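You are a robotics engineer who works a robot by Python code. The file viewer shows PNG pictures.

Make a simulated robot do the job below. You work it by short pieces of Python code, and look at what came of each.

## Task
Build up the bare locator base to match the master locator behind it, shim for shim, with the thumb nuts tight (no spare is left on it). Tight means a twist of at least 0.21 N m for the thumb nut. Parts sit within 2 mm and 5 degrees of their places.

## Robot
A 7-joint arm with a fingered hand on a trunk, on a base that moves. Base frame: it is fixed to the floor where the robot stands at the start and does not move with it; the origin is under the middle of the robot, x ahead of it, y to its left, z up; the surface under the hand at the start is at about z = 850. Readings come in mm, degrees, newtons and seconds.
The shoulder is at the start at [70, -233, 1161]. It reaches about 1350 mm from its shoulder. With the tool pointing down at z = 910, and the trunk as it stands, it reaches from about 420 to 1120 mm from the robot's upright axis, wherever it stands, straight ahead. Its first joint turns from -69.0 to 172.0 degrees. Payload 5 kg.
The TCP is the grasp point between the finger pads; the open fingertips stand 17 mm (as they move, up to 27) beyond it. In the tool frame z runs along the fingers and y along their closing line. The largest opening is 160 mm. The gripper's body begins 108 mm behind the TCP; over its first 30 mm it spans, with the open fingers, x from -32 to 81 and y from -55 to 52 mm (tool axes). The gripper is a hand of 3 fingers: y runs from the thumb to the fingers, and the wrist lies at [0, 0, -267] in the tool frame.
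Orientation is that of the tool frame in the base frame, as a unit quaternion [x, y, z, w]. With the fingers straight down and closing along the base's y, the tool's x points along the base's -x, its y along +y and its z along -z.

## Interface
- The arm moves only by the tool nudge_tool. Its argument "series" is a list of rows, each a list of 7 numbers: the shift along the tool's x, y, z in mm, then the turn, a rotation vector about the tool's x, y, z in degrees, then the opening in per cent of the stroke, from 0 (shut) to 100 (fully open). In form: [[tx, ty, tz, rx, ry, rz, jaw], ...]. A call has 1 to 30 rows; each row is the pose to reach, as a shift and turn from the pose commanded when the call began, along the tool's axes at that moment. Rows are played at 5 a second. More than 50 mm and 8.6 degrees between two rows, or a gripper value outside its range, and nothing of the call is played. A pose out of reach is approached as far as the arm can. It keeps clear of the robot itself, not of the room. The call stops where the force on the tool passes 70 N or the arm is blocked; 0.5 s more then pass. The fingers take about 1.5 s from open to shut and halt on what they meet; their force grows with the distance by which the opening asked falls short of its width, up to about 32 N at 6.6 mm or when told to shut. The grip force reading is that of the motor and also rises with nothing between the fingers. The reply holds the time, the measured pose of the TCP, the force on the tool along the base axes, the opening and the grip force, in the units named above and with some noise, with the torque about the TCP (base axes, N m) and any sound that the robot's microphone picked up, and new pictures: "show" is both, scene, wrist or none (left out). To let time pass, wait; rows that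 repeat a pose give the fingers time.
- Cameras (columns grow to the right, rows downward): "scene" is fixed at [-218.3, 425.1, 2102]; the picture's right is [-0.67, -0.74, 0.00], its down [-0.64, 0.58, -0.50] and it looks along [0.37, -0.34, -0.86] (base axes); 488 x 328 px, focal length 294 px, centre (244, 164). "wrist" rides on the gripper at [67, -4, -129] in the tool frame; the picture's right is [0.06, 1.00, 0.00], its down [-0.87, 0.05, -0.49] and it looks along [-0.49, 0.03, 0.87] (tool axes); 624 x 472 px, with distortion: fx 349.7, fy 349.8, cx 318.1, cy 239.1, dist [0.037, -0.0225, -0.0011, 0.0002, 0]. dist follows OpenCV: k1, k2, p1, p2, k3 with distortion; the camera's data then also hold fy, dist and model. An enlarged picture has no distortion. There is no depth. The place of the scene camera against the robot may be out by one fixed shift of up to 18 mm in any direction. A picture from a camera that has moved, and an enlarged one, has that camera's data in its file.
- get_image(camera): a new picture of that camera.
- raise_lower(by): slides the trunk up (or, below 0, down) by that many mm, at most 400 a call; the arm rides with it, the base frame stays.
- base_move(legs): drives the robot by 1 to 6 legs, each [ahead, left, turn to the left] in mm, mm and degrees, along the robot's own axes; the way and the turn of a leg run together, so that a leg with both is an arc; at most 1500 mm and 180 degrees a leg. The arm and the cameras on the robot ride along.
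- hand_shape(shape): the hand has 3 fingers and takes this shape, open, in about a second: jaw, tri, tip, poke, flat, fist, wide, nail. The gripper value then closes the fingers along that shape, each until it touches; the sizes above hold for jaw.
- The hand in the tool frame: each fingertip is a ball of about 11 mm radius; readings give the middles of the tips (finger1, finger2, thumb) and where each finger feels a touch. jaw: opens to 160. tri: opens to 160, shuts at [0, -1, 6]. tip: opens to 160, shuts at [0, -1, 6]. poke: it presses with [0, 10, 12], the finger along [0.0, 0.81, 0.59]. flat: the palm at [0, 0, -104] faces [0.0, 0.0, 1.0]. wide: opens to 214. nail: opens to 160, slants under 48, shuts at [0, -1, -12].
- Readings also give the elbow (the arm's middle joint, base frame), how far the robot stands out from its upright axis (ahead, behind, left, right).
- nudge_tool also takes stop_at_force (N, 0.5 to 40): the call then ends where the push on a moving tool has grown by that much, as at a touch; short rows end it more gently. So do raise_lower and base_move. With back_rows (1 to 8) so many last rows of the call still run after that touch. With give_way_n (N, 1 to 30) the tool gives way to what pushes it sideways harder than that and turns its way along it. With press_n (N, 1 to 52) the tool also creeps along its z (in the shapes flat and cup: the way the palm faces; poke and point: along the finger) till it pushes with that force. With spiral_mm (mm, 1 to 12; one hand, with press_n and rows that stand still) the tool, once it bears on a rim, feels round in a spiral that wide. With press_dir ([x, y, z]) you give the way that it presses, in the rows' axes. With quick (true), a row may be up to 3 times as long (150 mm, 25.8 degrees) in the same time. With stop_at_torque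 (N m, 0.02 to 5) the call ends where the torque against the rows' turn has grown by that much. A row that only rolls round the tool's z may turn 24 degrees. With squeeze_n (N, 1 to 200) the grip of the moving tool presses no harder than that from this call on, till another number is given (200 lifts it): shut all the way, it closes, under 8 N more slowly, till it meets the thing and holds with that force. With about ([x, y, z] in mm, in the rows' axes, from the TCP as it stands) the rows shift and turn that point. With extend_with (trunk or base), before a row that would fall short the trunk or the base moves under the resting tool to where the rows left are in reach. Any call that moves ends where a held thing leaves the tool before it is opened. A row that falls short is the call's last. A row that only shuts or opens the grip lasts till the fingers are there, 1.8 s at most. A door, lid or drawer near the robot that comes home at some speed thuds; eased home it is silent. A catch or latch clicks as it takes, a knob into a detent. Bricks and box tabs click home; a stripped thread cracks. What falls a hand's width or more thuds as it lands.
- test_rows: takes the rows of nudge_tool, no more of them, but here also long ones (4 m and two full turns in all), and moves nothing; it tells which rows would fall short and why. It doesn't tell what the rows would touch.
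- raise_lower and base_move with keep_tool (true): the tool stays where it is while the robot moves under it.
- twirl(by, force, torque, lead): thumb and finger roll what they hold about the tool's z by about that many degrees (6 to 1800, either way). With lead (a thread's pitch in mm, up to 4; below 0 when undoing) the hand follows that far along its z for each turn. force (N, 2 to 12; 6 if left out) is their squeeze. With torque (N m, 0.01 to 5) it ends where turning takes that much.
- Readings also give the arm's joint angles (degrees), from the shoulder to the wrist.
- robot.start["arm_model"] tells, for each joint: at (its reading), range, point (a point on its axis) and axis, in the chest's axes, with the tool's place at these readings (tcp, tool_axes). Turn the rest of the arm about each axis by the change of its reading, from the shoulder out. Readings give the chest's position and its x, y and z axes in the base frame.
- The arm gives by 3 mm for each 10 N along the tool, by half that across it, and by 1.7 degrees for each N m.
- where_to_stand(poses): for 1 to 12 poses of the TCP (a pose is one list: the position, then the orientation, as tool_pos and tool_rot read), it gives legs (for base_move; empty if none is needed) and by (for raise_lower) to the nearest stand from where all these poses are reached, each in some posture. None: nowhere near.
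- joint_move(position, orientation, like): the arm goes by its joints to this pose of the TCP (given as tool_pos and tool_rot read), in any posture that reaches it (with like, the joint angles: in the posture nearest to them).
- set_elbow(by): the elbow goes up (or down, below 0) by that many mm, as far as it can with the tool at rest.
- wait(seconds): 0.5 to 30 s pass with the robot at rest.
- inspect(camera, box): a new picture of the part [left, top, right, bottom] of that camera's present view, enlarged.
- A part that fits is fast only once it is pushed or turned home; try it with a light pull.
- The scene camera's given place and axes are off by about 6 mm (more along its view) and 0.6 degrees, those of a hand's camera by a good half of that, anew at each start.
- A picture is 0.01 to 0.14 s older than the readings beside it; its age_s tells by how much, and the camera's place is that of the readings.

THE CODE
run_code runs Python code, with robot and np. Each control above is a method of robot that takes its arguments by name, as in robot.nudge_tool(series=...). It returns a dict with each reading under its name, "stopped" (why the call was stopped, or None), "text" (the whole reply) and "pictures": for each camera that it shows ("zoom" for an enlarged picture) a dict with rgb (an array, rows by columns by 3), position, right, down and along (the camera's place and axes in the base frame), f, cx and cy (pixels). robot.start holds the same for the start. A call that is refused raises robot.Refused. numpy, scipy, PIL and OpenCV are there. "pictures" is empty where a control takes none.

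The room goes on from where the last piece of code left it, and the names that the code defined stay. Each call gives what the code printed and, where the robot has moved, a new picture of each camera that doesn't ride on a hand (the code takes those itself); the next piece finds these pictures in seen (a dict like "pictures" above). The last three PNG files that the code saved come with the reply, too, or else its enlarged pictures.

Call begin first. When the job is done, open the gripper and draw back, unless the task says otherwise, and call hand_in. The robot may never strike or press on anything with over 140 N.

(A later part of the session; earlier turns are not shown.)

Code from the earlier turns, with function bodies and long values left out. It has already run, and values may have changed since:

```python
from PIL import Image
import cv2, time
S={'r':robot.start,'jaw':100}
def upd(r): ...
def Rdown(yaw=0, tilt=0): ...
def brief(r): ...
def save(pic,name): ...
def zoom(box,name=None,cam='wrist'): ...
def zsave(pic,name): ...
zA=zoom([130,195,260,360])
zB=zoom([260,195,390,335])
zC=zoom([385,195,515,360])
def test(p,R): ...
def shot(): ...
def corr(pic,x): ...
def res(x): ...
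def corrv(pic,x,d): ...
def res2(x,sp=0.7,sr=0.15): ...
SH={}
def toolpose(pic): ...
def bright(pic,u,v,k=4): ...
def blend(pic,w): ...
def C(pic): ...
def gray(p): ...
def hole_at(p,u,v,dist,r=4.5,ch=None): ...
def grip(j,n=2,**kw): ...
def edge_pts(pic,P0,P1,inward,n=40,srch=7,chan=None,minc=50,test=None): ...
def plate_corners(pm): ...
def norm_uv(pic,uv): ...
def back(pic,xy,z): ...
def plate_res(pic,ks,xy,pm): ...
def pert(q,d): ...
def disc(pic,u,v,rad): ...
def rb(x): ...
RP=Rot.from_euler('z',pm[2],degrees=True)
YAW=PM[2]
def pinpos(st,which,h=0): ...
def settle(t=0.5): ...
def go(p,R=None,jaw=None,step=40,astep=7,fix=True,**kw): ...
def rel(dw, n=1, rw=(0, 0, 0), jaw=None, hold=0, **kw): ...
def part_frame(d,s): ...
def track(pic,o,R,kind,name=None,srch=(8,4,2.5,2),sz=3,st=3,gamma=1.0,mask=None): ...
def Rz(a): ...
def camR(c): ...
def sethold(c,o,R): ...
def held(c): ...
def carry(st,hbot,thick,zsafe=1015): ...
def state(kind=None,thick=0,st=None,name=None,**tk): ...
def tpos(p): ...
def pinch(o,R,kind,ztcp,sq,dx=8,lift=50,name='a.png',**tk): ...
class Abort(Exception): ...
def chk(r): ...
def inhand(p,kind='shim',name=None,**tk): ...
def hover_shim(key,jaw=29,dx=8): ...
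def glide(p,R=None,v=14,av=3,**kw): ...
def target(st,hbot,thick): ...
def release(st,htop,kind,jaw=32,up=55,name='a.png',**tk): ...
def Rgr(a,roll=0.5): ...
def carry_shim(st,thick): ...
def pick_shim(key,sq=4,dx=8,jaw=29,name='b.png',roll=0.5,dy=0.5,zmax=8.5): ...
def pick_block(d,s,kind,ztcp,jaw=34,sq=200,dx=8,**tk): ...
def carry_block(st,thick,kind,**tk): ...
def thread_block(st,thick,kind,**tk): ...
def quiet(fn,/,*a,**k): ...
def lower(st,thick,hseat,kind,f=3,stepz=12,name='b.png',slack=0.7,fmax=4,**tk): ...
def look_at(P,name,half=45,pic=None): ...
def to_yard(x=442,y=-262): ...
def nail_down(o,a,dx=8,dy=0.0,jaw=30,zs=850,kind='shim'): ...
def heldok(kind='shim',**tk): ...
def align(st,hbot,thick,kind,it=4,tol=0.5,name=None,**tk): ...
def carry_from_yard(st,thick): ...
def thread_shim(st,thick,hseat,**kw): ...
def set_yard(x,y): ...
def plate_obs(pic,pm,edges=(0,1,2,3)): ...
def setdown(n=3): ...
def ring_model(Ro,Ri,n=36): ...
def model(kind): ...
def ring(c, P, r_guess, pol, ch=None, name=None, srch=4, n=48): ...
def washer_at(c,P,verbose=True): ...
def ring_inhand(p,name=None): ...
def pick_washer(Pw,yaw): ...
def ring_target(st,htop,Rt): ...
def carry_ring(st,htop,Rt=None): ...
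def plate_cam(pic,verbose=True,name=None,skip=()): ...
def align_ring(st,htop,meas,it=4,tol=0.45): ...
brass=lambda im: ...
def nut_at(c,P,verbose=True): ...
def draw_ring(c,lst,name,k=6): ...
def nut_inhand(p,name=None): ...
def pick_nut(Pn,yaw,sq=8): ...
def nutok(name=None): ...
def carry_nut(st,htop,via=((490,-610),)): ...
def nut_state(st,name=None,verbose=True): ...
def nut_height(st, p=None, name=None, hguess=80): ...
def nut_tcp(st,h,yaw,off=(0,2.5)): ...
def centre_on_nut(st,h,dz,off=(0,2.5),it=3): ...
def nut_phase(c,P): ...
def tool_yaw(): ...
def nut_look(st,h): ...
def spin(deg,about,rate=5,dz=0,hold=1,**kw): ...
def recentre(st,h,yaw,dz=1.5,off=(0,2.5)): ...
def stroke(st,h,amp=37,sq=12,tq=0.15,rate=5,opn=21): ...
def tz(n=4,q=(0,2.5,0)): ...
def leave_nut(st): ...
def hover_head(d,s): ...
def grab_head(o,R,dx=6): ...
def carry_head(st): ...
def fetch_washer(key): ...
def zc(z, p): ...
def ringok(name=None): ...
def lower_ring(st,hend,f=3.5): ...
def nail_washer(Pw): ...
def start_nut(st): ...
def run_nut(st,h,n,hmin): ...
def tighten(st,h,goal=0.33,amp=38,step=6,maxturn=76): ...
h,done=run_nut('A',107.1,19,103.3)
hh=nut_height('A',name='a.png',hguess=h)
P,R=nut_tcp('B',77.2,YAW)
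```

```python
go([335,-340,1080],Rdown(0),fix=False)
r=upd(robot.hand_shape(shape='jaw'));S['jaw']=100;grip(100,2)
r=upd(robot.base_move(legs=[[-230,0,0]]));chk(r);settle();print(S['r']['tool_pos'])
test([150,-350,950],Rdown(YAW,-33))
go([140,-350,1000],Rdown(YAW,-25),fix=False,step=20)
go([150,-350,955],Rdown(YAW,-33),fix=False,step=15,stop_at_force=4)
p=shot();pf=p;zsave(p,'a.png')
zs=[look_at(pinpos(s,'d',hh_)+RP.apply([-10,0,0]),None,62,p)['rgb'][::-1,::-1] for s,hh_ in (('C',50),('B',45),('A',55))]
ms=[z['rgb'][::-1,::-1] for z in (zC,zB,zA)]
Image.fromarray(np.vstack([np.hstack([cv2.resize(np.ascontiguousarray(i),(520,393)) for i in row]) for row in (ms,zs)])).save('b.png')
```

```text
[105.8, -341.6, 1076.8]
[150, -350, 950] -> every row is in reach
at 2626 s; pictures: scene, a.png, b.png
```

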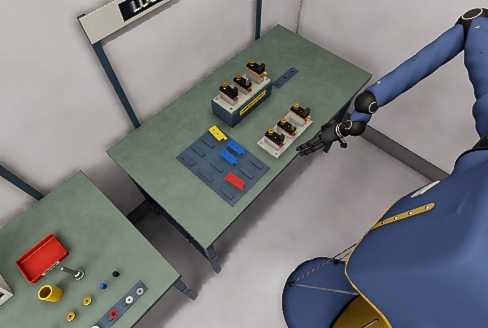

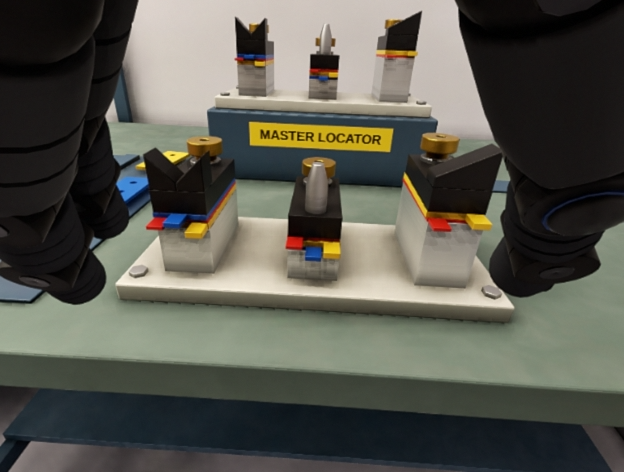

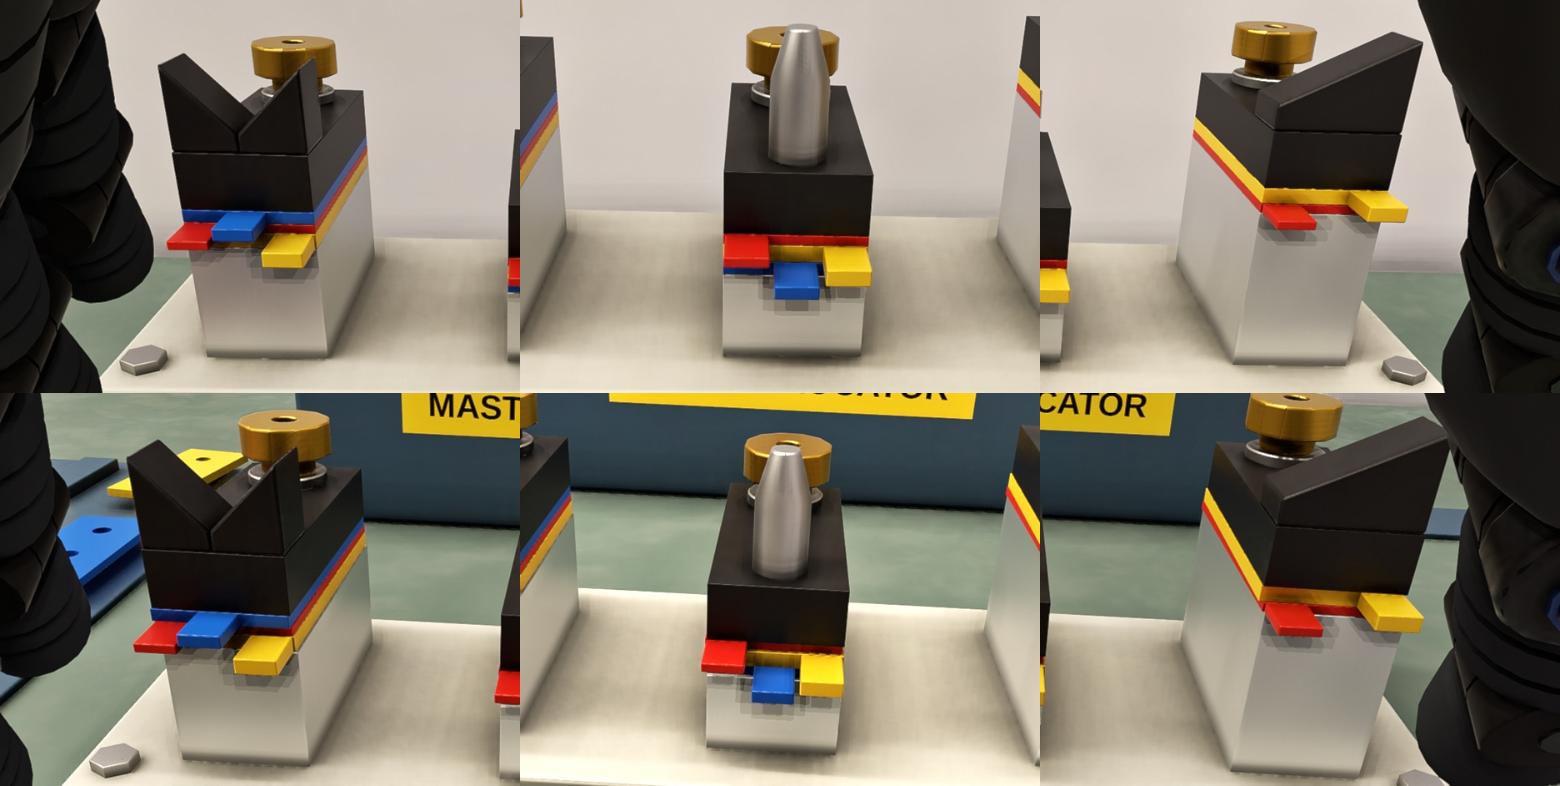

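```python
go([120,-350,1060],Rdown(YAW,-15),fix=False,step=20)
go([300,-30,1100],Rdown(YAW,0),fix=False,step=30)
p=shot();c=C(p);save(p,'a.png')
for k in ('r2','b0','b1','y0'):
    o,a=part_frame(*SH[k]);o2,R2=track(c,o,Rz(a),'shim',sz=0.5,st=0.5);print(k,'moved',(o2-o).round(1),'turned %.1f'%(R2.as_euler('xyz',degrees=True)[2]-a))
go([150,-250,1150],Rdown(0,0),fix=False,step=30);brief(S['r'])
save(zoom([120,20,380,220],cam='scene'),'b.png')
```

```text
track: inl 116/120 med 0.10  o [266.2   35.63 866.91] rpy [ 0.33  0.75 10.54]
r2 moved [-1.   1.6 -0. ] turned -2.1
track: inl 113/120 med 0.10  o [395.64 -91.02 873.56] rpy [-0.29  1.76  4.45]
b0 moved [-3.1  0.7  5.6] turned -0.4
track: inl 116/120 med 0.10  o [384.37 -28.6  868.04] rpy [0.06 0.13 4.92]
b1 moved [-0.8 -0.2  0.2] turned 0.0
track: inl 113/120 med 0.11  o [525.92 -77.03 872.27] rpy [-0.29  0.28 -3.19]
y0 moved [-2.9 -0.   3.2] turned 0.0
t 2635.3 pos [150.9, -255.6, 1148.6] rot [-0.002, 1.0, -0.001, 0.001] F [0.1, 0.7, 0.3] T [0.03, -0.02, -0.02] open 158.6 gf 0.0 stop None
at 2635 s; pictures: scene, a.png, b.png
```

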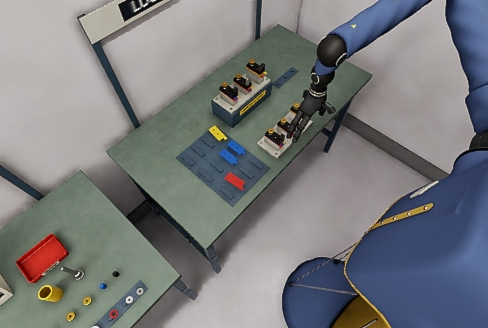

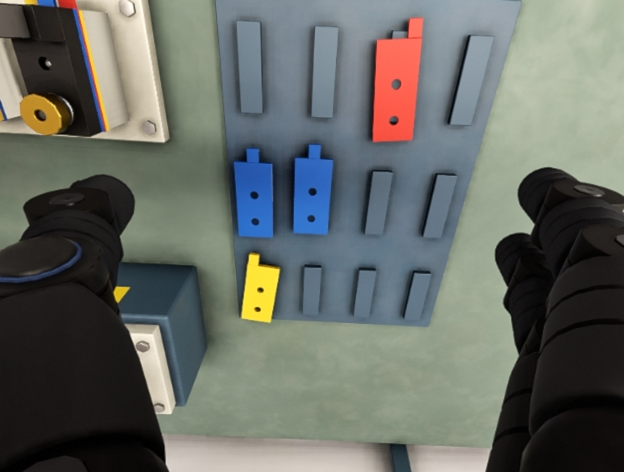

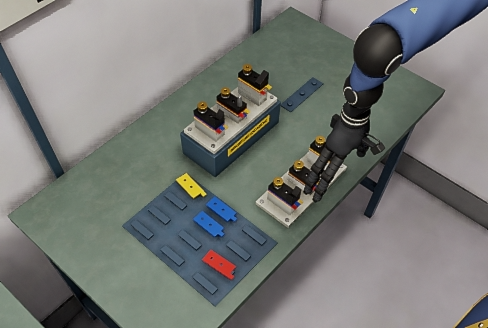

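Request:
hand_in()

```text
Handed in.
```

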